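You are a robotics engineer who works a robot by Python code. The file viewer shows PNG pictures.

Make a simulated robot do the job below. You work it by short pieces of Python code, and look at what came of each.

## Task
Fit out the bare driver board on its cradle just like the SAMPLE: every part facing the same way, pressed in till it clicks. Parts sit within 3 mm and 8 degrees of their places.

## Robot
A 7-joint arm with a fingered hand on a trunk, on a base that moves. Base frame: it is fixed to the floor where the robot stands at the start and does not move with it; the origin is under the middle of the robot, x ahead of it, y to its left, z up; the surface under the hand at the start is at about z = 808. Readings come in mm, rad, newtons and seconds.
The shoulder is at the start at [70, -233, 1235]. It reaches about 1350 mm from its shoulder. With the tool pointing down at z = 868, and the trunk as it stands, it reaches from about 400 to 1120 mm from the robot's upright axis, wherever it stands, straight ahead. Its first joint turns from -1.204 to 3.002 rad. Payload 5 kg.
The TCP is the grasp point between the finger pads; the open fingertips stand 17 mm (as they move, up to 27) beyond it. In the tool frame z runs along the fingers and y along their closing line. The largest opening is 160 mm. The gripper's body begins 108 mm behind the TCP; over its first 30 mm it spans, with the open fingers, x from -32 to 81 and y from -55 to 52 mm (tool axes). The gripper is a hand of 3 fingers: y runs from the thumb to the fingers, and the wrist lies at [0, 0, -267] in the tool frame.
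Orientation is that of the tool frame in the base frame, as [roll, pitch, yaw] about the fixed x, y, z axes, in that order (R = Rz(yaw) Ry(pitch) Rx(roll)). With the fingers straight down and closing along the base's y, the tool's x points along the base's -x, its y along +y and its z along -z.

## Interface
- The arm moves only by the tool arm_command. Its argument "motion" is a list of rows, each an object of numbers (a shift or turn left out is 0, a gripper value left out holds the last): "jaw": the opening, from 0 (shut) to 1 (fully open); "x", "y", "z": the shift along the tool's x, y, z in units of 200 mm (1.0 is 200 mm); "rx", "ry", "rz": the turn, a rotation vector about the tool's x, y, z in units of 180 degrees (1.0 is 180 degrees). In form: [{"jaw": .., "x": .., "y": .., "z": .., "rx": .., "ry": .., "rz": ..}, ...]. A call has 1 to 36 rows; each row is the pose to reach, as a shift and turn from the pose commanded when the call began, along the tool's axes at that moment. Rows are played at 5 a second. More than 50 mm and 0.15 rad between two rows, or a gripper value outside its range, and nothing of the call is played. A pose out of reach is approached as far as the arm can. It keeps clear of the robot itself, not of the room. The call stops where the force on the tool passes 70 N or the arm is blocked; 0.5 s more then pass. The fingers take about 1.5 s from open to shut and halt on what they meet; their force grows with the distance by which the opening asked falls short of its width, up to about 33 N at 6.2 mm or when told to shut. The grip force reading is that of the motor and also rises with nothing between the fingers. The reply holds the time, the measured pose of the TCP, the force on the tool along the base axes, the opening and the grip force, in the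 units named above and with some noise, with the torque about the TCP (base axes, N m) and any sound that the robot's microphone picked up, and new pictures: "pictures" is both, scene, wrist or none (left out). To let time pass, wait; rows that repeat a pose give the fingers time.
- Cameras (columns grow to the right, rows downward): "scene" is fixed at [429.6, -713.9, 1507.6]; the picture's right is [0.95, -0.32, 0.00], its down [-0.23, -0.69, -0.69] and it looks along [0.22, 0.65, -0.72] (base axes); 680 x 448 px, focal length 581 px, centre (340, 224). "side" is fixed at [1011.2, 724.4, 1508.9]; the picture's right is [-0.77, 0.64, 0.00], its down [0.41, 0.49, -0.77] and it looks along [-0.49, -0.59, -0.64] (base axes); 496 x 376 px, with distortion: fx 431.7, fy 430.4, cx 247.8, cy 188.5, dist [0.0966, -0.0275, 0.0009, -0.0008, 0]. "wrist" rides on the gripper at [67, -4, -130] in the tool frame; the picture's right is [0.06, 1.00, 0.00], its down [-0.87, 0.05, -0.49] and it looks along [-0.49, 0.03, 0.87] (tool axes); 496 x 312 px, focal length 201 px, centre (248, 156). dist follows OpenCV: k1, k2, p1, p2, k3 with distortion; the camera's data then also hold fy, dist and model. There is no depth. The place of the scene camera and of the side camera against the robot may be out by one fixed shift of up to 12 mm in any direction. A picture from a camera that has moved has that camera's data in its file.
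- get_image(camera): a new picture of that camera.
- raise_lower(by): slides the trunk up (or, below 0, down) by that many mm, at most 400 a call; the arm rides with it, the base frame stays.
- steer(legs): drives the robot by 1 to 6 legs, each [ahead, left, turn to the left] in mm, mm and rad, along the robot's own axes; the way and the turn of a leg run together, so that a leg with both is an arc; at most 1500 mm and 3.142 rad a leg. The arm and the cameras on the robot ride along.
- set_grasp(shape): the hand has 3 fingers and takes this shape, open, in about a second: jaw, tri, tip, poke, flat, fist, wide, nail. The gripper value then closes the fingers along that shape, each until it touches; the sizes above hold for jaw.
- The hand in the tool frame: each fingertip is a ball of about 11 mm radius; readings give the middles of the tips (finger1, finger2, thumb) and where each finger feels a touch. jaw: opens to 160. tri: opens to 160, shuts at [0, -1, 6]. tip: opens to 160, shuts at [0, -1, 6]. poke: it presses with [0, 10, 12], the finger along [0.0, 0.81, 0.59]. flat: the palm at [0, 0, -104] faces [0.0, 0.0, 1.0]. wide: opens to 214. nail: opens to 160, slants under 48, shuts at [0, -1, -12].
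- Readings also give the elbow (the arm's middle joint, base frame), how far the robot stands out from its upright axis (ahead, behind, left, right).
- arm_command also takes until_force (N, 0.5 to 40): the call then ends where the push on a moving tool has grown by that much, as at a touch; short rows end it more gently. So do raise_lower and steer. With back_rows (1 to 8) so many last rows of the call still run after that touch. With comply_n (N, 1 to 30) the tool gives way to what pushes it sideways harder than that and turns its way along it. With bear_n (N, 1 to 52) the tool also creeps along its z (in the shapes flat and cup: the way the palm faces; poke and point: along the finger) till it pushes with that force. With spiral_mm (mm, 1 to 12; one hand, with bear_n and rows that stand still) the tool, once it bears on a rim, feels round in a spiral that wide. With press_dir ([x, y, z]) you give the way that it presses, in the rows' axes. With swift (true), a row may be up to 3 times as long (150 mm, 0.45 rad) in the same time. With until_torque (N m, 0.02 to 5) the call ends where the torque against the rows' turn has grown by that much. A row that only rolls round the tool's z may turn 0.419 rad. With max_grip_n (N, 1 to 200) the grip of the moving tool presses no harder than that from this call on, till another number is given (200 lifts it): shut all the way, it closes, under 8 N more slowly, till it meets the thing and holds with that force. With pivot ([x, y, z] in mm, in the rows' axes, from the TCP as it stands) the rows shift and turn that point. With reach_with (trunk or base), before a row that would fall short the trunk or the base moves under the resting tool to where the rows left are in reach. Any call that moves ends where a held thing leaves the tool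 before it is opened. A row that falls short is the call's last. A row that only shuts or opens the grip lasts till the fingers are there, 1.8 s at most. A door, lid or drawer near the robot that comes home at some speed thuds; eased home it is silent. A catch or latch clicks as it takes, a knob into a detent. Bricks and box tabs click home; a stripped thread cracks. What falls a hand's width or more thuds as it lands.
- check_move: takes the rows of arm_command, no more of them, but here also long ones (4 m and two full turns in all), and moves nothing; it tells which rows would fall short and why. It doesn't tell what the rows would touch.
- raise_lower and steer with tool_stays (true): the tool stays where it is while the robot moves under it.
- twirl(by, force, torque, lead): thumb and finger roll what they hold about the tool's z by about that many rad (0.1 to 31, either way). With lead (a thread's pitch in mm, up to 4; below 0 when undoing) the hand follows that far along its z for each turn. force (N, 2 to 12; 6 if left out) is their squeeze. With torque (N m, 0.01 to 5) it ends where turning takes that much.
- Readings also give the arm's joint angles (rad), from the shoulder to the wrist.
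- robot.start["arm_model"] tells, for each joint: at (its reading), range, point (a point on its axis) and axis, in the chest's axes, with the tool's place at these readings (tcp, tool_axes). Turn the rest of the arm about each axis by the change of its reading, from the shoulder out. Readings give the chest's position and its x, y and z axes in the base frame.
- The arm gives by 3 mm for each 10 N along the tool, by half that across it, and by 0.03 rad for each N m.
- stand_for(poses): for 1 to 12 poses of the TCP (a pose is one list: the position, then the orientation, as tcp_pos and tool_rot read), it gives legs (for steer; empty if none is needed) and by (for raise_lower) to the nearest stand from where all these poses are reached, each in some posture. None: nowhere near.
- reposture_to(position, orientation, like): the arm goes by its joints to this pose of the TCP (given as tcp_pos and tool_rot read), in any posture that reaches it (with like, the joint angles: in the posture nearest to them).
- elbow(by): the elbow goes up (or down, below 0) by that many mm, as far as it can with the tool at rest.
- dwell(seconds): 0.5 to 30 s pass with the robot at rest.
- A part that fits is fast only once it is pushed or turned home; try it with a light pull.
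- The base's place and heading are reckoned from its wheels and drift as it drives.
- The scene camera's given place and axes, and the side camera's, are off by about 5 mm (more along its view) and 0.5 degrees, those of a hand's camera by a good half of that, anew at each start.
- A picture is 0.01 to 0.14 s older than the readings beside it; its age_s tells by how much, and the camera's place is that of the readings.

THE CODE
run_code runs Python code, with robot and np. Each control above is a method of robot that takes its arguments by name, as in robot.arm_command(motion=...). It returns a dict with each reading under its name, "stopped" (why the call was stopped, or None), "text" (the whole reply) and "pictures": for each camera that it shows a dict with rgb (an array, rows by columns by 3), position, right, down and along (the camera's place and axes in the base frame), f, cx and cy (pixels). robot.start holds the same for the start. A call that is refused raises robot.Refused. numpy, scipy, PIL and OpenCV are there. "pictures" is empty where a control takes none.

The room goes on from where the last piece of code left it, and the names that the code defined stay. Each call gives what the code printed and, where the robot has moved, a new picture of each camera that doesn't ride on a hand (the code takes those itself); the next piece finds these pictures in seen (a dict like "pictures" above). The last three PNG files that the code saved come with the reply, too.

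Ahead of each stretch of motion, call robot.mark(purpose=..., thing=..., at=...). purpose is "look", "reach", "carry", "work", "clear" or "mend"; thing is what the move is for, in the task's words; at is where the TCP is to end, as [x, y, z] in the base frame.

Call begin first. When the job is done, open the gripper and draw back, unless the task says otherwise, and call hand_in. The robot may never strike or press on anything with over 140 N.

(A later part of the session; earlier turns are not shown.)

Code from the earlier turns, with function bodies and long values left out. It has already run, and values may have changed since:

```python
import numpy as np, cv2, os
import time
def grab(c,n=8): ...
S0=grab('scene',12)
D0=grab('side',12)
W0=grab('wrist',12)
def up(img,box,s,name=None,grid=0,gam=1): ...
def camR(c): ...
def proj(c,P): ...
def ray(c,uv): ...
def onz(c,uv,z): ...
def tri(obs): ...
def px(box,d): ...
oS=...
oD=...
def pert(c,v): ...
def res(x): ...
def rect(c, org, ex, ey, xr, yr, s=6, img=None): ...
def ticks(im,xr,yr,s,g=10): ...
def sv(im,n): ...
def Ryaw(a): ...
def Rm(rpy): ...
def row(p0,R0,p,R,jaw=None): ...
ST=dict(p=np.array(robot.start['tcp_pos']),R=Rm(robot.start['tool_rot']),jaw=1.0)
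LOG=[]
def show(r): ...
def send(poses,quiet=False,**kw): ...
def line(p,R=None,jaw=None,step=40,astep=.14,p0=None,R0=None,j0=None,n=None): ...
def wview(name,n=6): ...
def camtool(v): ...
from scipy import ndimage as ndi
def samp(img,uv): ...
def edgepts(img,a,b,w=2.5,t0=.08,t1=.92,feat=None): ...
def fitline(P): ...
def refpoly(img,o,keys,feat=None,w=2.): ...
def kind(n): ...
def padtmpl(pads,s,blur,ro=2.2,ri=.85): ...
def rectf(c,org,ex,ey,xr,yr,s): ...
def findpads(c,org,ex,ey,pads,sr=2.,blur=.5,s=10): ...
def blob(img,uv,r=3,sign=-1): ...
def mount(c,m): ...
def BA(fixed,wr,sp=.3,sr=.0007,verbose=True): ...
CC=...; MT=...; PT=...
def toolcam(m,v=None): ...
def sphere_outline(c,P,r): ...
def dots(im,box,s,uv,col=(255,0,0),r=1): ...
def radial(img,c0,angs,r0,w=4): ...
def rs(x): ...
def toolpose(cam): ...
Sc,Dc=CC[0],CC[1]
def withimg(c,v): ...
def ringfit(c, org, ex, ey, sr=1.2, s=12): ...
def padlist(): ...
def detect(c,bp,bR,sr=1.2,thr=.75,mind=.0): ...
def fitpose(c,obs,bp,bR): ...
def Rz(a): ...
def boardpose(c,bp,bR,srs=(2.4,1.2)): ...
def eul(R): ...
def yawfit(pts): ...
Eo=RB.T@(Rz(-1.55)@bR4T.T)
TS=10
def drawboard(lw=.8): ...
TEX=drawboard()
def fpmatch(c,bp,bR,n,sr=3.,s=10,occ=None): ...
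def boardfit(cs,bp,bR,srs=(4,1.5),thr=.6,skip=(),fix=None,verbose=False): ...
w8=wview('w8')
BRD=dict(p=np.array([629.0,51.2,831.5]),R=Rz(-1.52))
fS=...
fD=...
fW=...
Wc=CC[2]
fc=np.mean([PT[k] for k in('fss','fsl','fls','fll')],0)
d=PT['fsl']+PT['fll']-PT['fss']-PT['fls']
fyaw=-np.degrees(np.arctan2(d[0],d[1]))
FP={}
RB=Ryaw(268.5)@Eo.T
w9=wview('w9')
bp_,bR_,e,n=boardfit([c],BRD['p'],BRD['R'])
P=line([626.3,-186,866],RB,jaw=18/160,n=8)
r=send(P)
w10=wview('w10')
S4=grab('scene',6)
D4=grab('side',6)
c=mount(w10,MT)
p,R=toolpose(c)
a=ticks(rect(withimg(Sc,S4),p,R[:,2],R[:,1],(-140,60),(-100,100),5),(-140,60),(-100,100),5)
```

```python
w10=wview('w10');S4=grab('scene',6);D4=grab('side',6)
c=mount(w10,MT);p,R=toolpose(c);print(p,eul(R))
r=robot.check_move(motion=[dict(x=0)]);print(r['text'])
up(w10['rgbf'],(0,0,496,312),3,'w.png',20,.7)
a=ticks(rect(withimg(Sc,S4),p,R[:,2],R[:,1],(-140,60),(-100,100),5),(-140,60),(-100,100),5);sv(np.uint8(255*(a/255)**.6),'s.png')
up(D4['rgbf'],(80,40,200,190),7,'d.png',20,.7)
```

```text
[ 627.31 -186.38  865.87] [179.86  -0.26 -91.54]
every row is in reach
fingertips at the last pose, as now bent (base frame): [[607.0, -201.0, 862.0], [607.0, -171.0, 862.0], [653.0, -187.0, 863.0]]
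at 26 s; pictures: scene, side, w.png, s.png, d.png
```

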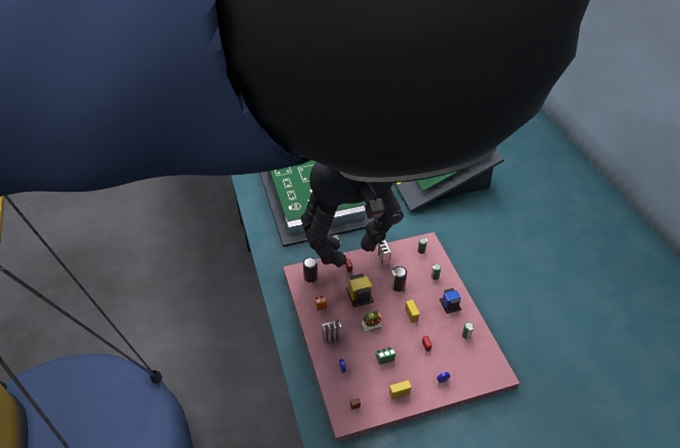

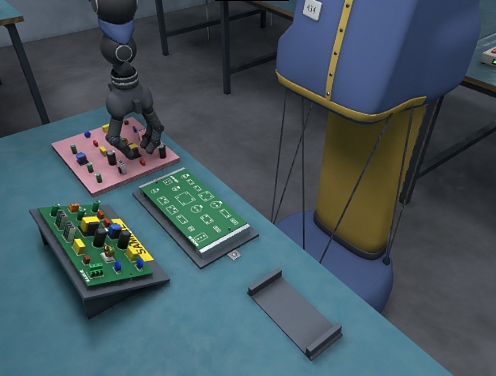

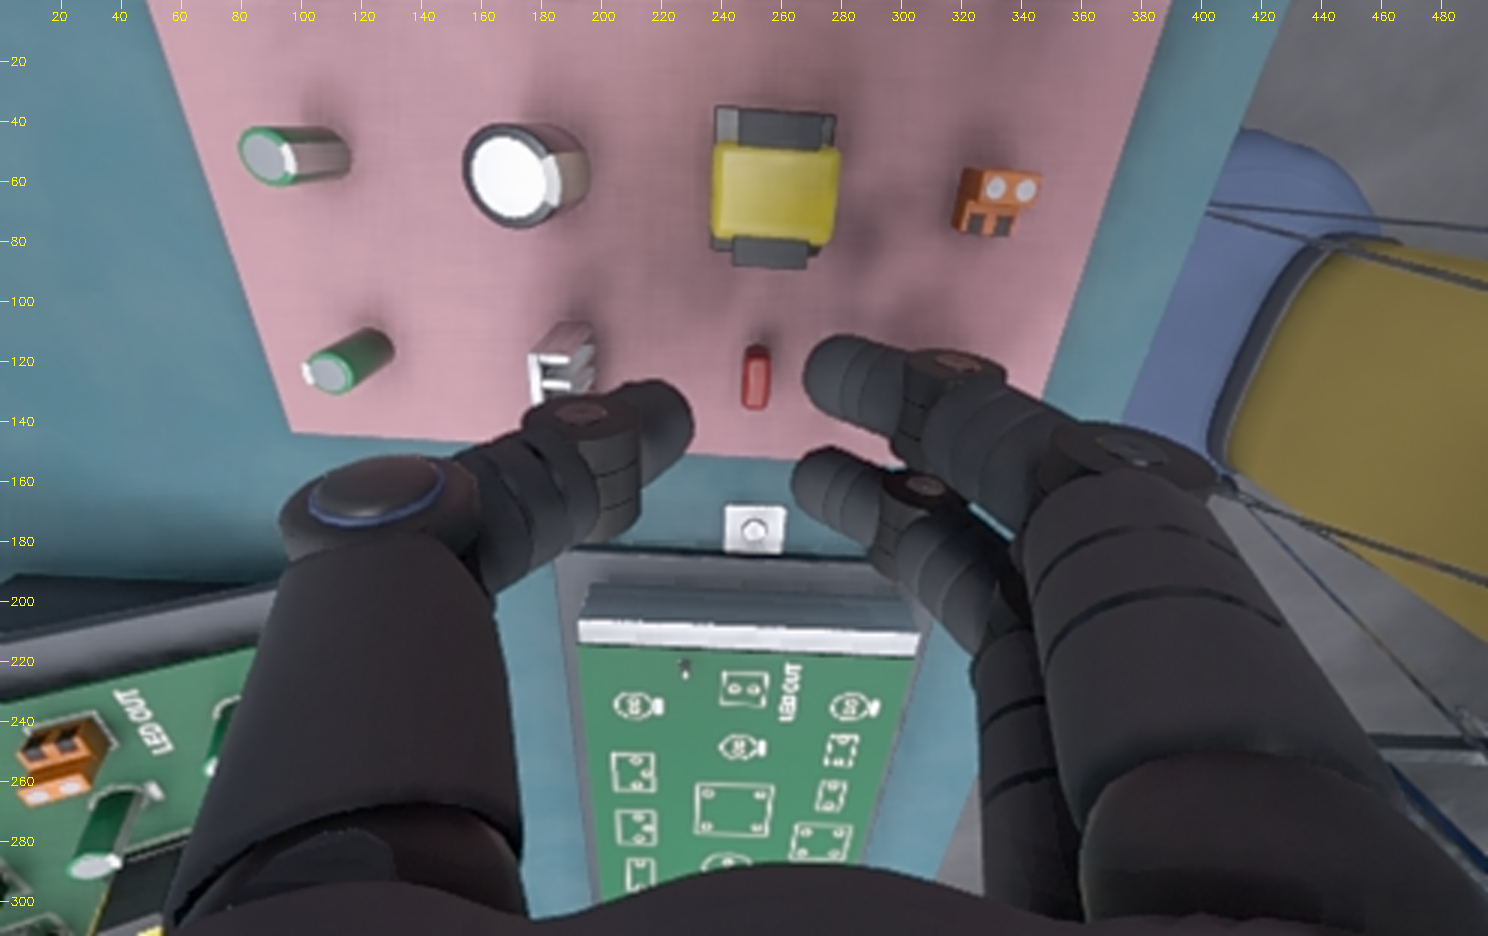

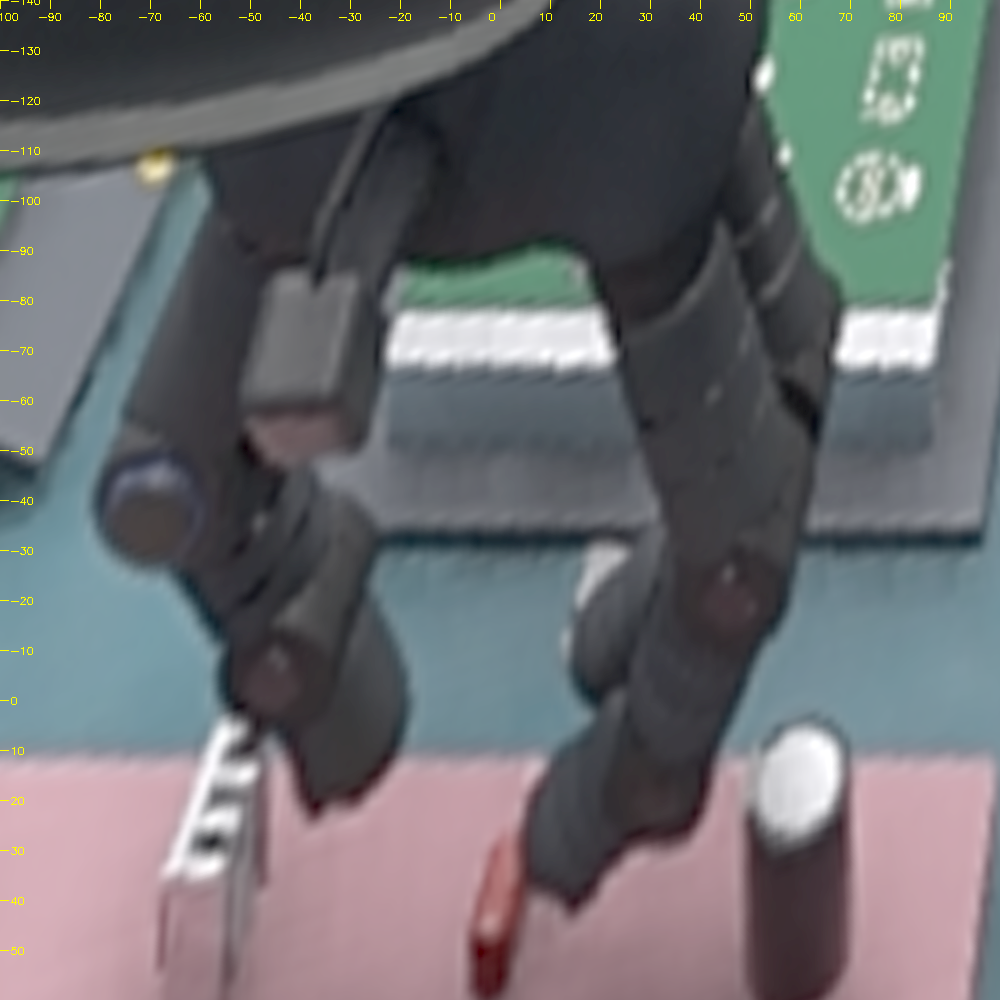

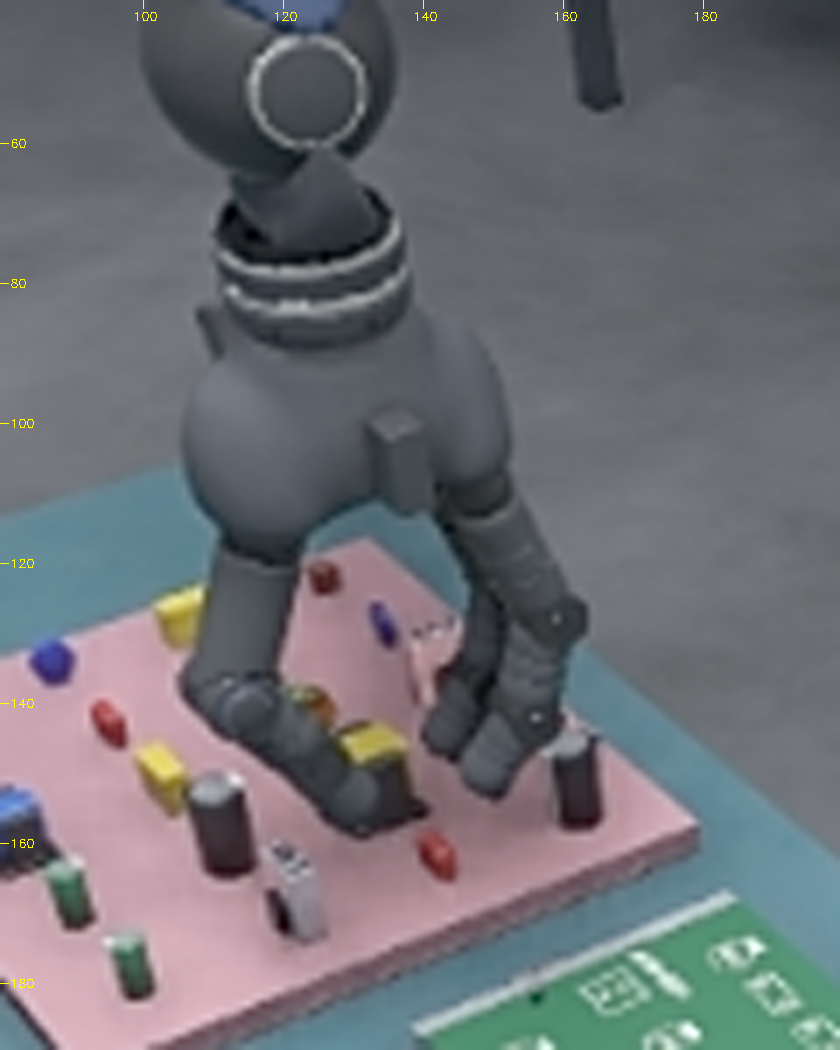

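```python
a=up(w10['rgbf'],(70,25,215,140),10,'w.png',10,.8)
b=up(w10['rgbf'],(225,25,355,145),10,'s.png',10,.8)
c=up(w9['rgbf'],(100,10,350,75),6,'d.png',10,.8)
```

```text
at 26 s; pictures: w.png, s.png, d.png
```

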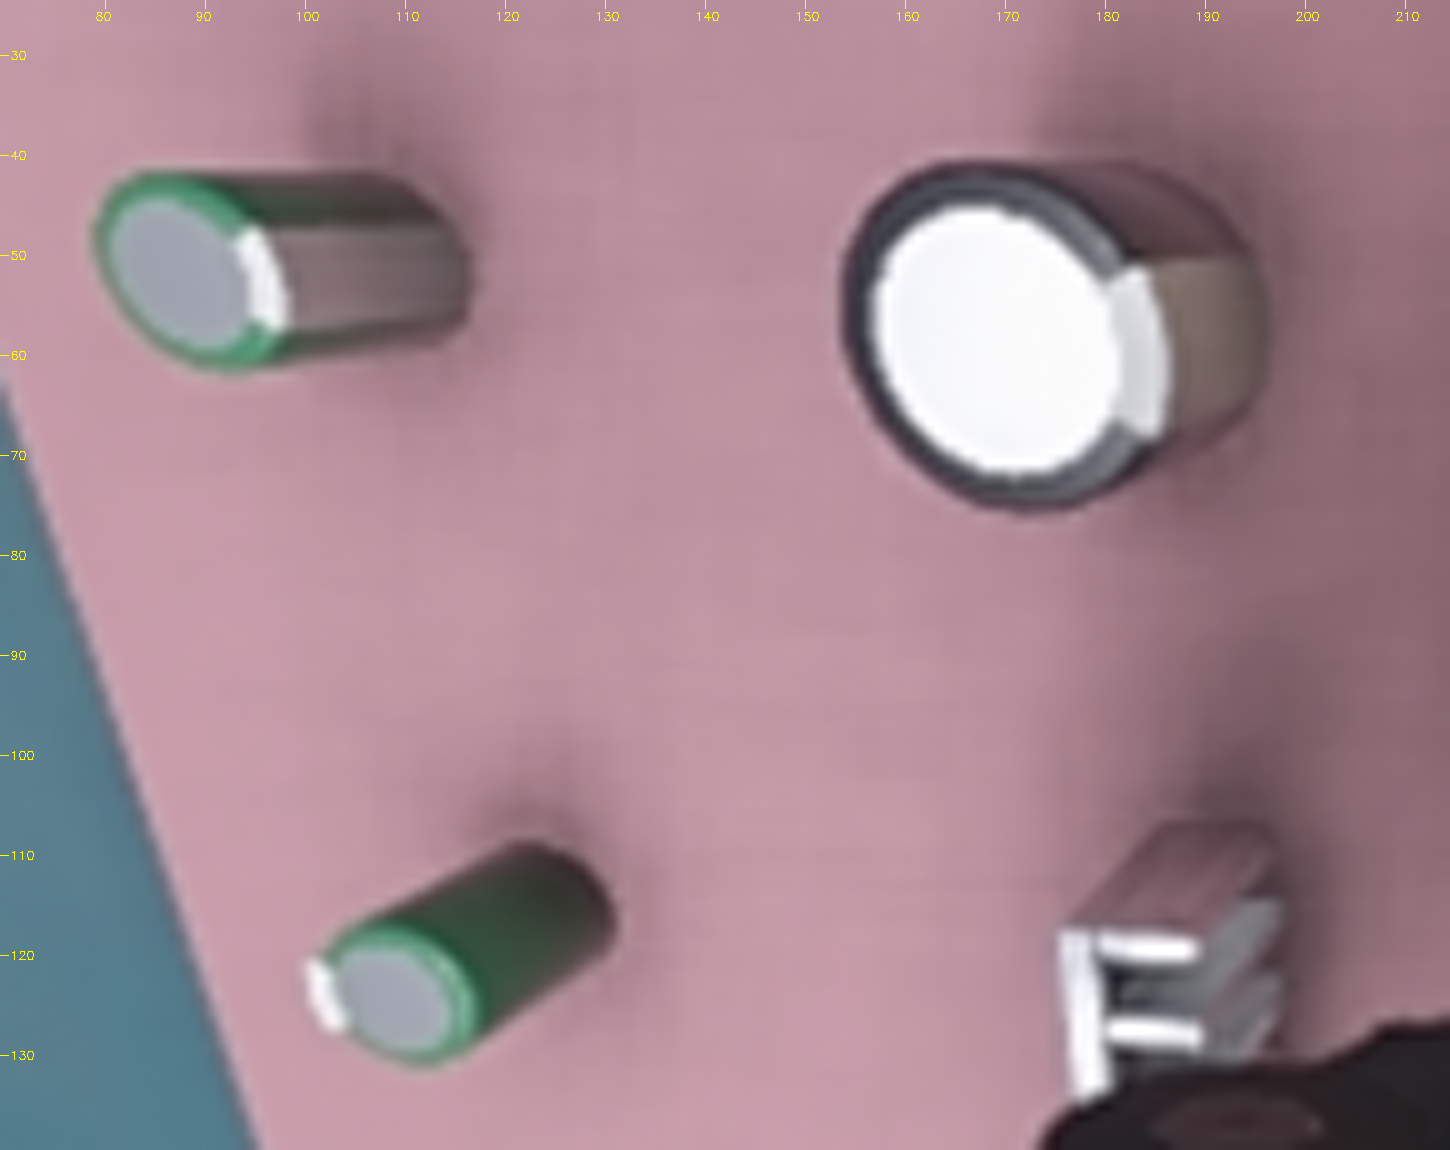

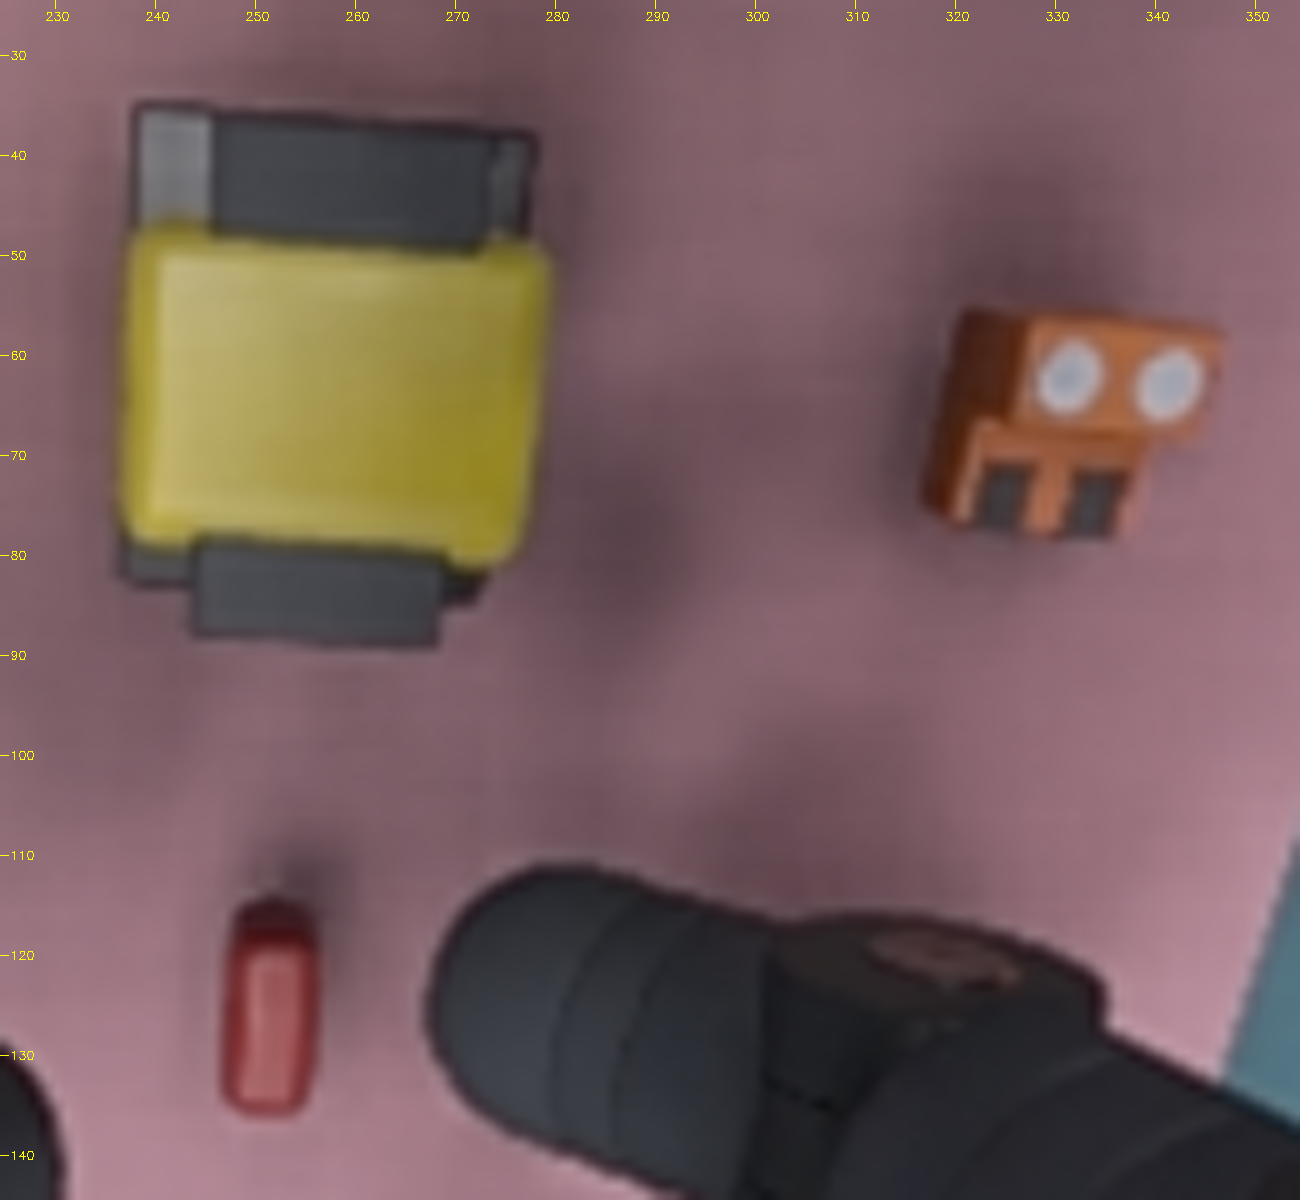

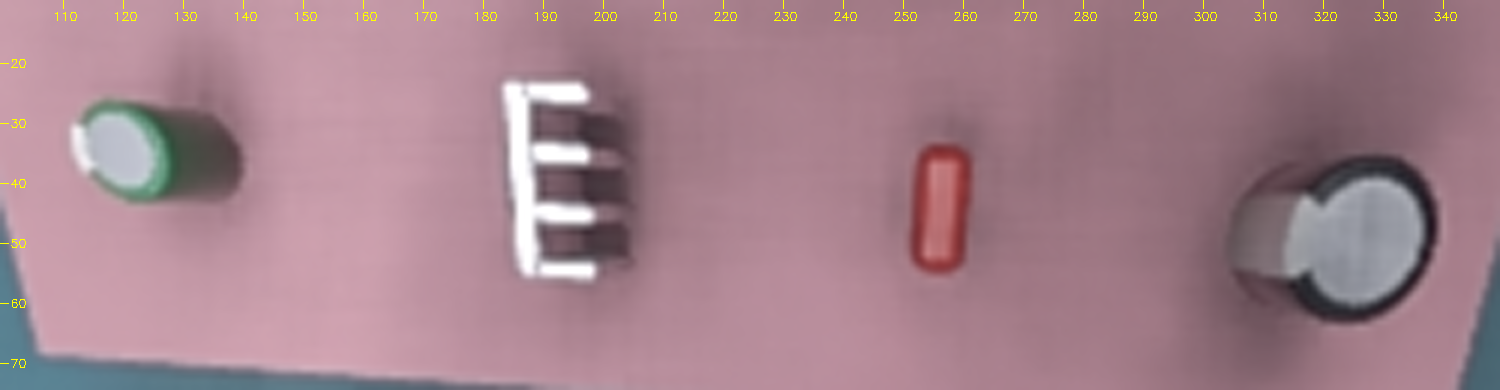

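```python
src=r'''
import itertools
def P_box(c,h,r=0.,mat=0):
    c=np.array(c,float);h=np.array(h,float)
    if r>0:
        N=[v for v in itertools.product((-1,0,1),repeat=3) if any(v)]
        if r>1.2:
            for i,j in itertools.permutations(range(3),2):
                for a in(-1,1):
                    for b in(-1,1):
                        v=[0,0,0];v[i]=a*2.414;v[j]=b;N.append(v)
    else: N=[v for v in itertools.product((-1,0,1),repeat=3) if sum(map(abs,v))==1]
    N=np.array(N,float);N/=np.linalg.norm(N,axis=1)[:,None]
    return dict(N=N,D=N@c+np.abs(N)@(h-r)+r,mat=mat,c=c,h=h)
def P_cyl(c,rad,hh,r=0.,ax=2,mat=0,n=28):
    c=np.array(c,float);t=(np.arange(n)+.5)*2*np.pi/n
    N=[np.c_[np.cos(t),np.sin(t),0*t],np.array([[0,0,1.],[0,0,-1.]])]
    if r>0:
        for s in(-1,1):N.append(np.c_[np.cos(t),np.sin(t),s+0*t]/2**.5)
    N=np.vstack(N);D=np.hypot(N[:,0],N[:,1])*(rad-r)+np.abs(N[:,2])*(hh-r)+r
    o={2:[0,1,2],0:[2,0,1],1:[1,2,0]}[ax];N=N[:,o];h=np.array([rad,rad,hh])[o]
    return dict(N=N,D=D+N@c,mat=mat,c=c,h=h)
def corners(prims):
    return np.array([q['c']+q['h']*s for q in prims for s in itertools.product((-1,1),repeat=3)])
def cast(prims,p,R,o,d):
    ol=((o-p)@R);dl=(d@R).astype(np.float32);n=len(d)
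    T=np.full(n,np.inf,np.float32);M=np.full(n,-1);Nn=np.zeros((n,3),np.float32)
    with np.errstate(divide='ignore',invalid='ignore'):
        inv=1/dl
        for q in prims:
            a=(q['c']-q['h']*1.02-ol).astype(np.float32)*inv;b=(q['c']+q['h']*1.02-ol).astype(np.float32)*inv
            idx=np.nonzero(np.minimum(a,b).max(1)<=np.maximum(a,b).min(1))[0]
            if not len(idx):continue
            num=(q['D']-q['N']@ol).astype(np.float32);den=dl[idx]@q['N'].T.astype(np.float32);t=num/den
            te=np.where(den<0,t,-np.inf);k=te.argmax(1);t0=te[np.arange(len(idx)),k];t1=np.where(den>0,t,np.inf).min(1)
            ok=(t0<t1)&(t0<T[idx]);i=idx[ok];T[i]=t0[ok];M[i]=q['mat'];Nn[i]=q['N'][k[ok]]
    return T,M,Nn
class View:
    def __init__(s,cam,pts,margin=4,ss=5,plane=None,occ=(),maskfn=None,sig=.55,w=1.):
        s.cam=cam;uv=proj(cam,pts);H,W=cam['rgbf'].shape[:2];s.ss=ss;s.sig=sig;s.w=w
        s.box=b=(max(0,int(uv[:,0].min()-margin)),max(0,int(uv[:,1].min()-margin)),min(W,int(uv[:,0].max()+margin+2)),min(H,int(uv[:,1].max()+margin+2)))
        s.I=cam['rgbf'][b[1]:b[3],b[0]:b[2]].astype(float);s.h,s.wd=s.I.shape[:2]
        g=lambda a,n:a-.5+(np.arange(n*ss)+.5)/ss
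        U,V=np.meshgrid(g(b[0],s.wd),g(b[1],s.h));rs=np.random.RandomState(0)
        U=U+(rs.rand(*U.shape)-.5)/ss;V=V+(rs.rand(*U.shape)-.5)/ss
        s.d=ray(cam,np.c_[U.ravel(),V.ravel()]);s.d/=np.linalg.norm(s.d,axis=1)[:,None]
        x=((U-U.mean())/s.wd*2).ravel();y=((V-V.mean())/s.h*2).ravel();s.x=x;s.y=y
        s.bg=[1+0*x,x,y,x*x,x*y,y*y]
        if plane is not None:
            bp,bR=plane;t=((bp-cam['position'])@bR[:,2])/(s.d@bR[:,2]);q=(cam['position']+t[:,None]*s.d-bp)@bR
            tx=ndi.map_coordinates(TEX,[(q[:,0]+65)*TS,(q[:,1]+130)*TS],order=1);s.bg+=[tx,tx*x,tx*y]
            out=((np.abs(q[:,0])>65)|(np.abs(q[:,1])>130))*1.
            if out.any():s.bg+=[out]
        s.bg=np.array(s.bg,np.float32).T
        s.To=np.full(len(x),np.inf)
        for c,r in occ:
            v=np.asarray(c)-cam['position'];bb=s.d@v;disc=bb*bb-v@v+r*r
            s.To=np.minimum(s.To,np.where(disc>0,bb-np.sqrt(np.abs(disc)),np.inf))
        s.mask=np.ones((s.h,s.wd),bool) if maskfn is None else maskfn(s)
        s.W=s.mask*1.
    def down(s,B):
        B=B.reshape(s.h,s.ss,s.wd,s.ss,-1).mean((1,3))
        A=ndi.gaussian_filter(B,(s.sig,s.sig,0),mode='nearest')
        return A+.45*(A-ndi.gaussian_filter(A,(1.2,1.2,0),mode='nearest'))
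    def basis(s,prims,p,R):
        T,M,N=cast(prims,p,R,s.cam['position'],s.d);oc=s.To<T;M=np.where(oc,-2,M);cols=[s.bg*(M==-1)[:,None]]
        reg=[1e-4]*s.bg.shape[1]
        s.sil=(M>=0).reshape(s.h,s.ss,s.wd,s.ss).mean((1,3));s.M=M;s.Nn=N
        for m in sorted(set(q['mat'] for q in prims)):
            k=(M==m).astype(np.float32)[:,None]
            cols.append(k*np.c_[np.ones(len(k),np.float32),N,N[:,2]**2,N[:,0]**2,s.x,s.y].astype(np.float32));reg+=[1e-4]+[.03]*3+[.1]*2+[.3]*2
        if np.isfinite(s.To).any():cols.append(oc[:,None]*s.bg[:,:3]);reg+=[1e-4,.1,.1]
        B=s.down(np.hstack(cols));nb=B[...,:1]
        sh=np.stack([ndi.gaussian_filter(s.sil,2.5)*nb[...,0]*f for f in(1,)],-1);reg+=[.3]
        return np.concatenate([B,sh],-1).reshape(s.h*s.wd,-1),np.array(reg)
    def resid(s,prims,p,R):
        B,reg=s.basis(prims,p,R);w=s.W.ravel()[:,None];Bw=B*w;I=s.I.reshape(-1,3)
        C=np.linalg.solve(Bw.T@Bw+np.diag(reg),Bw.T@(I*w));s.F=(B@C).reshape(s.I.shape)
        s.E=s.F-s.I
        return (s.E*s.W[...,None]).ravel()*s.w
    def reweight(s,k=14):
        e=np.linalg.norm(s.E,axis=2);s.W=s.mask/np.sqrt(1+(e/k)**2)
    def pic(s,S=None):
        S=S or max(4,int(380/max(s.h,s.wd)))
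        u=lambda a:np.clip(cv2.resize(255*(np.clip(a,0,255)/255)**.75,None,fx=S,fy=S,interpolation=cv2.INTER_CUBIC),0,255).astype(np.uint8)
        a=u(s.I);o=a.copy();sz=(a.shape[1],a.shape[0])
        lab=((s.M+2)*7+np.where(s.M>=0,np.abs(s.Nn).argmax(1),0)).reshape(s.h*s.ss,-1).astype(np.uint8)
        lab=cv2.medianBlur(cv2.resize(cv2.medianBlur(lab,3),sz,interpolation=cv2.INTER_NEAREST),3)
        e=(lab!=np.roll(lab,1,0))|(lab!=np.roll(lab,1,1));o[e]=(0,255,255)
        f=u(s.F*np.where(s.mask,1,.3)[...,None])
        return np.hstack([a,o,f])
def gn(fun,x0,steps,prior,views,it=8,sigma=12.,verbose=False):
    x=np.array(x0,float);x0=x.copy();steps=np.array(steps,float);prior=np.array(prior,float);free=np.nonzero(prior>0)[0]
    def F(x):return np.r_[fun(x)/sigma,(x-x0)[free]/prior[free]]
    for k in range(it):
        if k>=2:
            fun(x)
            for v in views:v.reweight()
        r=F(x);J=[]
        for i in free:
            e=np.zeros(len(x));e[i]=steps[i];J.append((F(x+e)-F(x-e))/2/steps[i])
        J=np.array(J).T;H=J.T@J;dx=np.zeros(len(x));dx[free]=-np.linalg.solve(H,J.T@r)
        best=(r@r,0)
        for a in(1.,2.,.4):
            q=F(x+a*dx);
            if q@q<best[0]:best=(q@q,a)
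        x=x+best[1]*dx
        if verbose:print(k,round(best[0]),best[1],x)
        if k>=3 and np.abs(best[1]*dx/steps).max()<.1:break
    r=fun(x);sd=np.zeros(len(x));sd[free]=np.sqrt(np.diag(np.linalg.inv(H)))
    return x,sd,np.sqrt(np.mean(r**2))
def stack(ims,name,cols=1):
    rows=[]
    for i in range(0,len(ims),cols):
        g=ims[i:i+cols];h=max(a.shape[0] for a in g);rows.append(np.hstack([np.pad(a,((0,h-a.shape[0]+4),(0,4),(0,0))) for a in g]))
    w=max(a.shape[1] for a in rows);sv(np.vstack([np.pad(a,((0,0),(0,w-a.shape[1]),(0,0))) for a in rows]),name)
'''
open('fitlib.py','w').write(src);exec(src)
def camon(v,guess=None,skip=(),fix=None):
    # wrist camera pose corrected so that the board is where BRD says
    c=mount(v,MT);bp,bR,e,n=boardfit([c],BRD['p'],BRD['R'],skip=skip,fix=fix)
    Q=BRD['R']@bR.T;c=dict(c);c['position']=BRD['p']+Q@(c['position']-bp);c['right'],c['down'],c['along']=(Q@camR(mount(v,MT))).T
    return c,e,n,bp-BRD['p'],eul(Q)
c9,e,n,d,a=camon(w9);print(e,n,d,a)
c10,e,n,d,a=camon(w10,fix=np.array([0,0,0,60,60,60]));print(e,n,d,a)
f9=px((0,0,3),dict(fll=(318,207),fsl=(1022,255)));f10=px((0,0,3),dict(fll=(290,432)))
print(tri([(c9,f9['fll']),(c10,f10['fll']),(Sc,oS['fll']),(Dc,oD['fll'])]),tri([(c9,f9['fsl']),(Sc,oS['fsl']),(Dc,oD['fsl'])]),PT['fll'],PT['fsl'])
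MOD={};DIM={}
MOD['red']=lambda d:[P_box((0,0,d[2]/2),(d[0]/2,d[1]/2,d[2]/2),d[3])];DIM['red']=[7.5,16.5,13,2]
FZ=814.3
def foamxy(k):
    q=Rz(fyaw).T@(FP[k]-fc);q=np.array([np.round((q[0]-30)/60)*60+30,np.round(q[1]/54)*54,0]);p=fc+Rz(fyaw)@q;p[2]=FZ;return p
FY=dict(bcap1=180,red1=0,hs2=180,gcap1=180,orange=180,yelT=0,bcap2=0,gcap2=0,hs1=-90,toroid=90,ybox2=0,blueT=0,disc1=0,gterm=0,red2=0,gcap3=90,fuse=90,ybox1=90,disc2=90)
def shiftcam(c,dx):
    q=dict(c);q['position']=c['position']+dx;return q
def fitdims(k,cams,dprior,ws=None,it=8,name='w.png',occs=None,zp=1.5):
    kd=kind(k);d0=np.array(DIM[kd],float);nd=len(d0);p0=foamxy(k);R0=Rz(fyaw+FY[k])
    pts=p0+corners(MOD[kd](d0))@R0.T
    V=[View(c,pts,margin=4 if c['f']<300 else 3,occ=(occs or {}).get(i,())) for i,c in enumerate(cams)]
    def fun(x):
        pr=MOD[kd](x[4:4+nd]);R=Rz(x[3])@R0
        return np.concatenate([v.resid(pr,p0+x[:3]+camR(v.cam)[:,:2]@x[4+nd+2*i:6+nd+2*i],R) for i,v in enumerate(V)])
    nv=len(V)
    x,sd,e=gn(fun,np.r_[0,0,0,0,d0,np.zeros(2*nv)],np.r_[.2,.2,.2,1.5,[.25]*nd,[.2]*2*nv],np.r_[2,2,zp,5,dprior,[.3]*2*nv],V,it=it)
    print(k,'p',p0+x[:3],'d',x[:3],'yaw',x[3].round(1),'dims',x[4:4+nd],'sd',sd[:4+nd],'off',x[4+nd:],'e',round(e,1))
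    if name:stack([v.pic(S=max(3,int(260/max(v.h,v.wd)))) for v in V],name,2)
    return x[4:4+nd],p0+x[:3],x[3],V
t=time.time()
Sc0=withimg(Sc,S0);Dc0=withimg(Dc,D0);Wc0=withimg(CC[2],W0)
d,p,y,V=fitdims('red1',[c9,c10,Sc0,Dc0,Wc0],[1,1,2,.5]);print(time.time()-t)
```

```text
0.0854217107240748 19 [-0.29 -1.34 -0.23] [ 0.09  0.17 -0.1 ]
0.08128304890903852 11 [-0.35  0.86 -0.81] [ 0.21  0.13 -0.06]
[ 782.64 -158.3   813.91] [ 533.21 -151.56  813.91] [ 782.7  -157.26  814.02] [ 533.24 -151.34  814.05]
red1 p [ 627.31 -186.49  813.55] d [ 0.14 -1.04 -0.75] yaw -0.3 dims [ 7.91 17.22 15.3   3.04] sd [0.1  0.1  0.16 0.2  0.05 0.07 0.19 0.08] off [ 0.18 -0.11  0.21 -0.56  0.03 -0.25  0.03  0.09  0.35  0.45] e 3.6
4.5845935344696045
at 26 s; pictures: w.png
```

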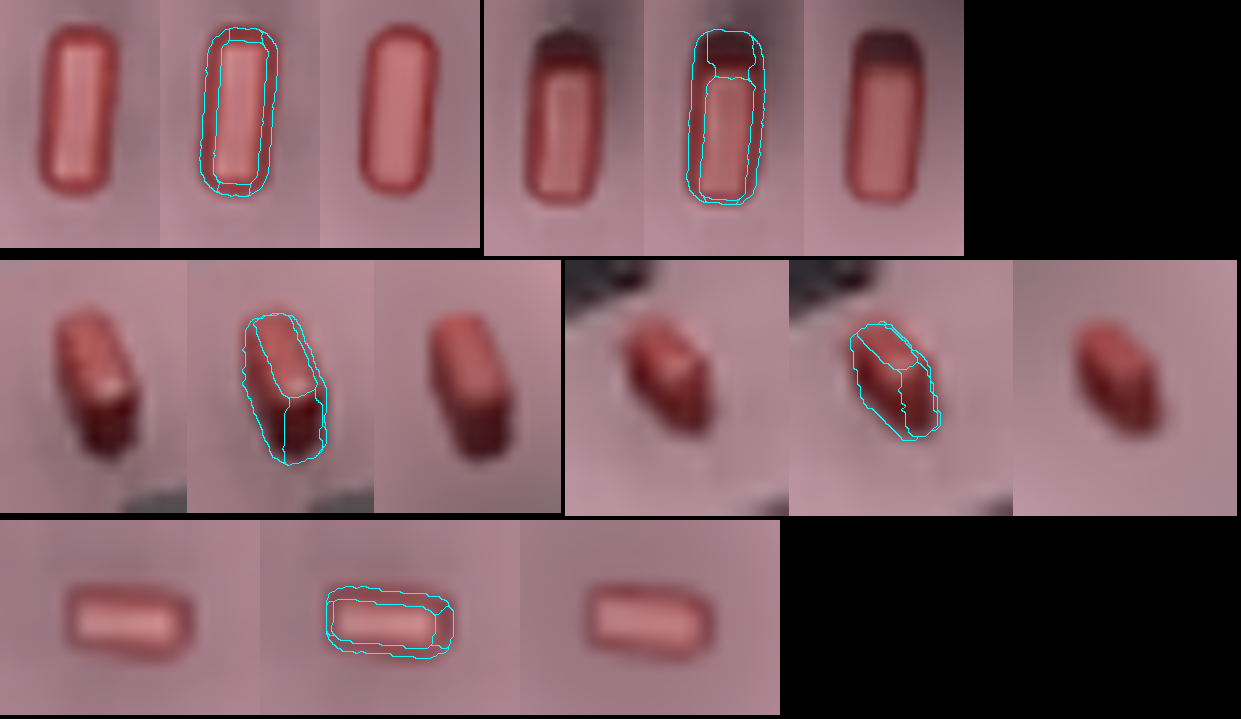

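```python
DIM['red']=[7.8,17.1,15.,2.8]
def cut(q,N,D):
    q=dict(q);q['N']=np.vstack([q['N'],N]);q['D']=np.r_[q['D'],D];return q
def capmod(d):
    r,h,rd,w,pr=d
    return [P_cyl((0,0,h/2),r,h/2,.9),P_cyl((0,0,h-.4),rd,.5,0,mat=1),cut(P_cyl((0,0,h/2),r+pr,h/2+.05,0,mat=2),[[1,0,0],[0,1,0],[0,-1,0]],[-rd*.9,w,w])]
MOD['gcap']=MOD['bcap']=capmod;DIM['gcap']=[5.7,24,4.4,2.8,.4];DIM['bcap']=[10.4,35,8.2,5,.4]
def trmod(d):
    bx,by,bh,cx,cy,ch,wx,wy,wh,r=d
    return [P_box((0,0,bh/2),(bx/2,by/2,bh/2),.4),P_box((0,0,(ch+bh)/2),(cx/2,cy/2,(ch-bh)/2),.5,mat=1),P_box((0,0,(wh+bh)/2),(wx/2,wy/2,(wh-bh)/2),r,mat=2)]
MOD['yelT']=MOD['blueT']=trmod;DIM['yelT']=[30.5,34.5,3,19,34,30,30,21,31,2.5];DIM['blueT']=[22.5,26,3,14,25,23,22,15,24,2]
def termmod(n,sg):
    def f(d):
        x,y,h1,y2,h2,rs,ys,ow,oy=d;xs=(np.arange(n)-(n-1)/2)*7.5
        P=[P_box((0,0,h1/2),(x/2,y/2,h1/2),.4),P_box((0,-sg*(y-y2)/2,(h2+h1-1)/2),(x/2,y2/2,(h2-h1+1)/2),.4,mat=1)]
        P+=[P_cyl((a,-sg*ys,h2),rs,.4,0,mat=2,n=16) for a in xs]
        P+=[P_box((a,sg*(y/2+.2-oy/2),h1/2+1),(ow/2,oy/2,h1/2-.85),0,mat=3) for a in xs]
        return P
    return f
MOD['orange']=termmod(2,-1);MOD['gterm']=termmod(3,1);DIM['orange']=[14.5,15.5,9,8,16,2.5,3.7,4.2,5];DIM['gterm']=[22,15.5,9,8,16,2.5,3.7,4.2,5]
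def hsmod(d):
    x0,x1,x2,L,h,ft,tx,ty,th=d
    P=[P_box(((x0+x1)/2,0,h/2),((x1-x0)/2,L/2,h/2),.2)]
    P+=[P_box(((x1+x2)/2,y,h/2),((x2-x1)/2,ft/2,h/2),.2) for y in np.linspace(-(L-ft)/2,(L-ft)/2,4)]
    return P+[P_box((x0-tx/2,0,th/2+1),(tx/2,ty/2,th/2-1),.3,mat=1)]
MOD['hs']=hsmod;DIM['hs']=[-1.5,1.5,8.3,22.5,32,1.8,4.3,10,17]
MOD['ybox']=MOD['fuse']=MOD['red'];DIM['ybox']=[9.6,25.6,18.5,.8];DIM['fuse']=[7.1,11.1,12,1.]
MOD['disc']=lambda d:[P_cyl((0,0,d[2]),d[1]/2,d[0]/2,d[3],ax=0)];DIM['disc']=[5.1,17.6,11,1.8]
MOD['toroid']=lambda d:[P_box((0,0,d[2]/2),(d[0]/2,d[1]/2,d[2]/2),.4),P_cyl((0,0,d[5]),d[4]/2,d[3]/2,2.5,ax=0,mat=1),P_cyl((0,0,d[5]),d[4]/2-2.5,d[3]/2+.2,.5,ax=0,mat=2)];DIM['toroid']=[14.6,24.6,3,12,25,16]
tipocc=lambda p,R,tips:[(p+R@np.array(t),r) for t,r in zip(tips,(10.9,10.9,11.8))]
ims=[]
for k,cams,pr in(('gcap1',[c9,c10,Sc0,Dc0],[.5,2,.5,.5,.3]),('gcap2',[c10,Sc0,Dc0,Wc0],[.5,2,.5,.5,.3]),('bcap2',[c10,Sc0,Dc0,Wc0],[.5,2,.5,.5,.3]),('bcap1',[c9,Sc0,Dc0],[.5,2,.5,.5,.3]),('yelT',[c10,Sc0,Dc0,Wc0],[1.5]*9+[1]),('orange',[c10,Sc0,Dc0,Wc0],[1]*9),('hs2',[c9,Sc0,Dc0,Wc0],[.5,.5,1,1,2,.4,1,1,2])):
    d,p,y,V=fitdims(k,cams,pr,name=None,zp=.5);DIM[kind(k)]=list(d) if k in('gcap1','bcap2','yelT','orange','hs2') else DIM[kind(k)]
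    ims+=[v.pic(S=max(3,int(200/max(v.h,v.wd)))) for v in V[:2]]
stack(ims,'w.png',2)
```

```text
gcap1 p [ 746.85 -189.55  813.57] d [-0.28 -1.06 -0.73] yaw 1.0 dims [ 6.25 24.8   4.73  2.81  0.71] sd [0.1  0.06 0.09 0.39 0.02 0.06 0.03 0.04 0.06] off [-0.03 -0.27  0.26 -0.38  0.04 -0.51 -0.53 -0.17] e 4.0
gcap2 p [ 745.47 -243.27  814.56] d [-0.3  -0.8   0.26] yaw -0.9 dims [ 6.53 24.39  4.68  3.29  0.02] sd [0.1  0.06 0.08 0.27 0.02 0.06 0.03 0.02 0.01] off [ 0.74 -0.5  -0.18  0.03 -0.27  0.24  0.48  0.19] e 4.2
bcap2 p [ 686.04 -241.02  814.19] d [ 0.25 -0.06 -0.11] yaw 0.2 dims [10.54 35.18  8.04  5.06  0.62] sd [0.06 0.04 0.06 0.13 0.02 0.07 0.01 0.02 0.03] off [ 0.89 -1.25 -0.11  0.59 -0.15 -0.03 -0.1  -0.04] e 4.4
bcap1 p [ 567.94 -184.93  813.86] d [ 0.74 -0.99 -0.44] yaw 0.3 dims [10.81 35.15  8.07  5.03  0.55] sd [0.1  0.06 0.09 0.24 0.03 0.09 0.02 0.04 0.06] off [ 0.44 -0.13 -0.12 -0.66 -0.4  -0.28] e 4.9
yelT p [ 626.02 -239.93  814.33] d [ 0.21 -0.49  0.03] yaw -0.1 dims [31.09 34.72  3.73 18.51 34.15 29.96 29.5  21.67 30.42  3.11] sd [0.08 0.06 0.08 0.07 0.05 0.06 0.12 0.07 0.05 0.07 0.06 0.08 0.08 0.06] off [ 0.29 -0.55 -0.03  0.04 -0.47 -0.06  0.36  0.11] e 4.3
orange p [ 566.54 -238.58  814.34] d [ 0.71 -0.65  0.04] yaw -0.2 dims [14.49 15.64 10.02  7.64 17.71  2.49  3.97  4.41  5.27] sd [0.1  0.08 0.11 0.17 0.07 0.07 0.13 0.07 0.12 0.03 0.05 0.08 0.08] off [ 0.11 -0.42 -0.4  -0.34 -0.28 -0.05  0.45 -0.06] e 4.0
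hs2 p [ 687.37 -188.29  813.73] d [ 0.22 -1.32 -0.57] yaw -0.1 dims [-1.54  1.59  9.72 23.91 32.46  2.35  4.66 10.35 18.31] sd [0.09 0.06 0.11 0.07 0.05 0.05 0.05 0.03 0.13 0.02 0.17 0.35 0.3 ] off [ 0.11  0.22 -0.03 -0.35 -0.23  0.51  0.99  0.38] e 5.4
at 26 s; pictures: w.png
```

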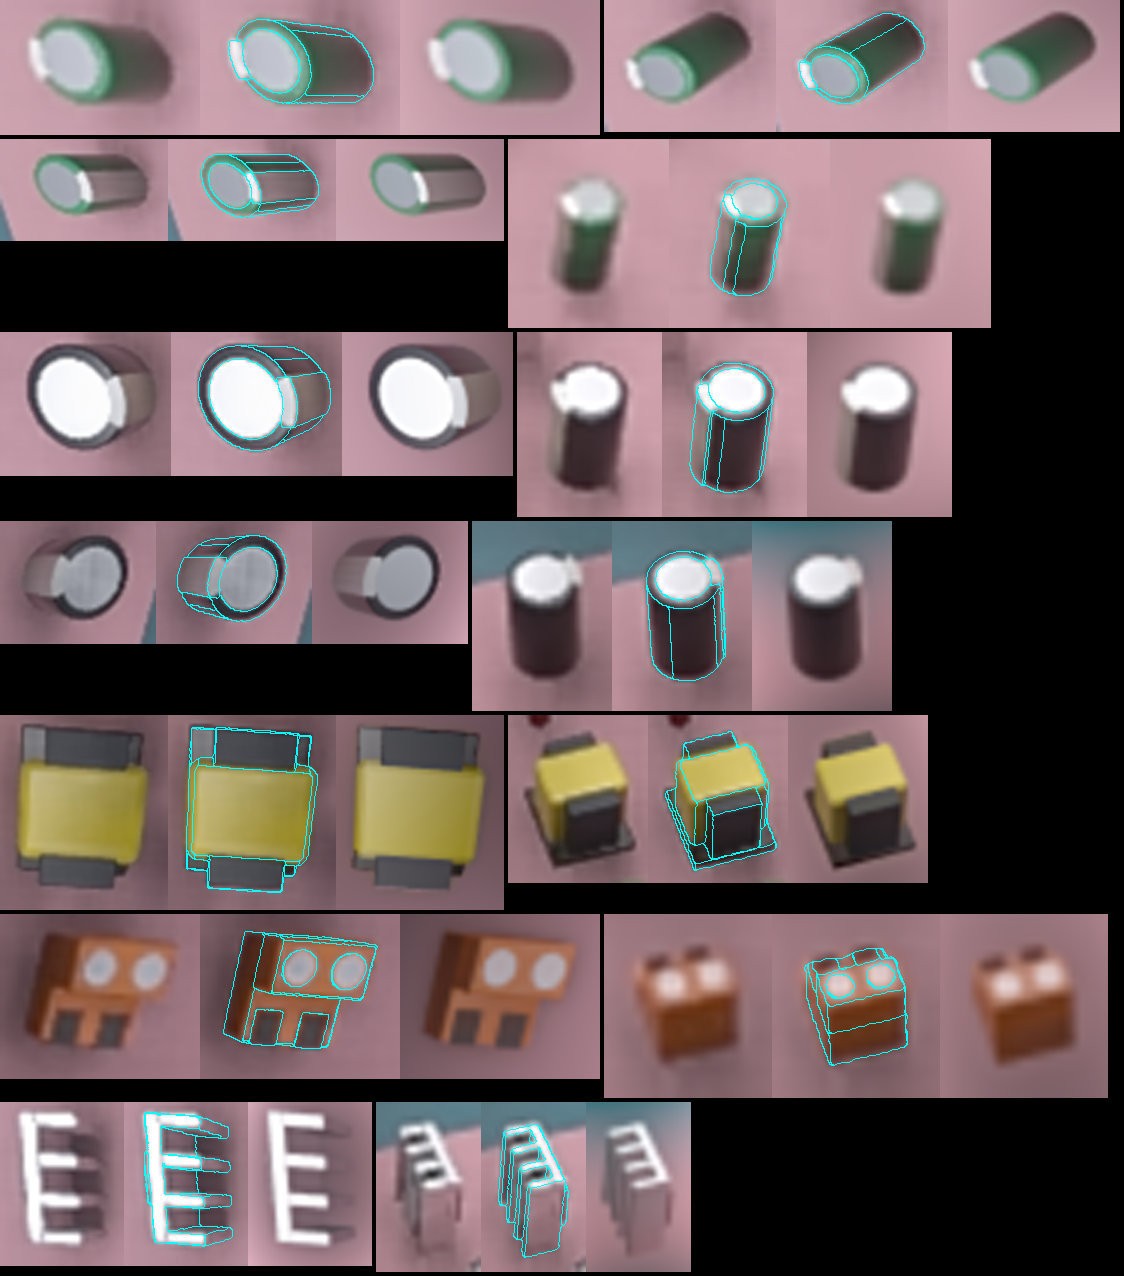

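```python
ims=[]
for k,cams,pr in(('ybox2',[Sc0,Dc0,Wc0],[1,1,2,.5]),('ybox1',[Sc0,Dc0,Wc0],[1,1,2,.5]),('red2',[Sc0,Dc0,Wc0],[.3,.3,1,.3]),('fuse',[Sc0,Dc0],[1,1,2,.5]),('disc1',[Sc0,Dc0],[1,1,2,.5]),('disc2',[Sc0,Dc0,Wc0],[1,1,2,.5]),('toroid',[Sc0,Dc0,Wc0],[1,1,1,1.5,1.5,2]),('blueT',[Sc0,Dc0,Wc0],[1.5]*9+[1]),('gterm',[Sc0,Dc0,Wc0],[1]*9)):
    d,p,y,V=fitdims(k,cams,pr,name=None,zp=.5)
    if k in('ybox2','fuse','disc2','toroid','blueT','gterm'):DIM[kind(k)]=list(d)
    ims+=[v.pic(S=max(3,int(170/max(v.h,v.wd)))) for v in V[:2]]
stack(ims,'w.png',2)
```

```text
ybox2 p [ 684.5  -294.71  814.63] d [0.07 0.23 0.33] yaw 0.3 dims [10.94 25.87 18.66  1.19] sd [0.14 0.15 0.18 0.21 0.1  0.13 0.2  0.13] off [ 0.02  0.61 -0.37  0.02 -0.07 -0.23] e 4.6
ybox1 p [ 622.15 -401.26  813.93] d [ 0.43  0.13 -0.37] yaw 0.5 dims [10.94 25.4  19.12  1.1 ] sd [0.11 0.15 0.12 0.19 0.1  0.1  0.14 0.1 ] off [-0.3   0.02 -0.53 -0.66  0.6  -0.2 ] e 4.8
red2 p [ 683.27 -349.16  813.99] d [ 0.21 -0.24 -0.31] yaw -0.5 dims [ 7.86 17.28 15.36  2.9 ] sd [0.13 0.12 0.17 0.37 0.09 0.14 0.2  0.13] off [-0.4   0.12 -0.22 -0.14  0.34 -0.01] e 3.8
fuse p [ 562.01 -400.02  814.84] d [ 0.27 -0.15  0.54] yaw 0.6 dims [ 7.72 11.5  13.05  1.11] sd [0.19 0.19 0.22 0.84 0.27 0.15 0.33 0.19] off [-0.01 -0.17 -0.43 -0.35] e 4.0
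disc1 p [ 563.64 -345.85  814.21] d [ 0.54  0.04 -0.09] yaw -3.7 dims [ 5.33 18.09 10.13  1.57] sd [0.23 0.2  0.39 0.79 0.21 0.22 0.5  0.28] off [-0.1   0.25 -0.   -0.02] e 4.1
disc2 p [ 681.9  -402.97  814.19] d [ 0.19 -0.07 -0.11] yaw 4.3 dims [ 6.77 17.22 10.27  2.27] sd [0.14 0.16 0.24 0.61 0.19 0.11 0.31 0.18] off [-0.29  0.02 -0.36 -0.14  0.27  0.02] e 4.8
toroid p [ 624.71 -293.57  813.69] d [ 0.27 -0.15 -0.61] yaw -0.4 dims [16.6  24.83  3.8  11.33 22.75 16.52] sd [0.12 0.16 0.2  0.37 0.23 0.26 0.31 0.13 0.11 0.23] off [-0.41 -0.   -0.24  0.21 -0.07  0.39] e 4.9
blueT p [ 744.58 -296.91  813.98] d [ 0.17 -0.46 -0.32] yaw -0.3 dims [22.91 26.87  3.11 13.25 24.4  23.2  21.18 15.88 24.6   3.63] sd [0.1  0.11 0.11 0.17 0.1  0.14 0.2  0.13 0.13 0.13 0.13 0.19 0.17 0.2 ] off [-0.36 -0.11 -0.08 -0.26  0.16 -0.07] e 4.6
gterm p [ 623.35 -347.88  813.61] d [ 0.26 -0.47 -0.69] yaw -0.2 dims [21.8  15.67  9.51  7.9  17.64  2.73  3.83  4.27  5.61] sd [0.09 0.1  0.11 0.16 0.08 0.09 0.16 0.09 0.12 0.04 0.06 0.15 0.17] off [-0.19 -0.84 -0.15 -0.71  0.12  0.14] e 4.5
at 26 s; pictures: w.png
```

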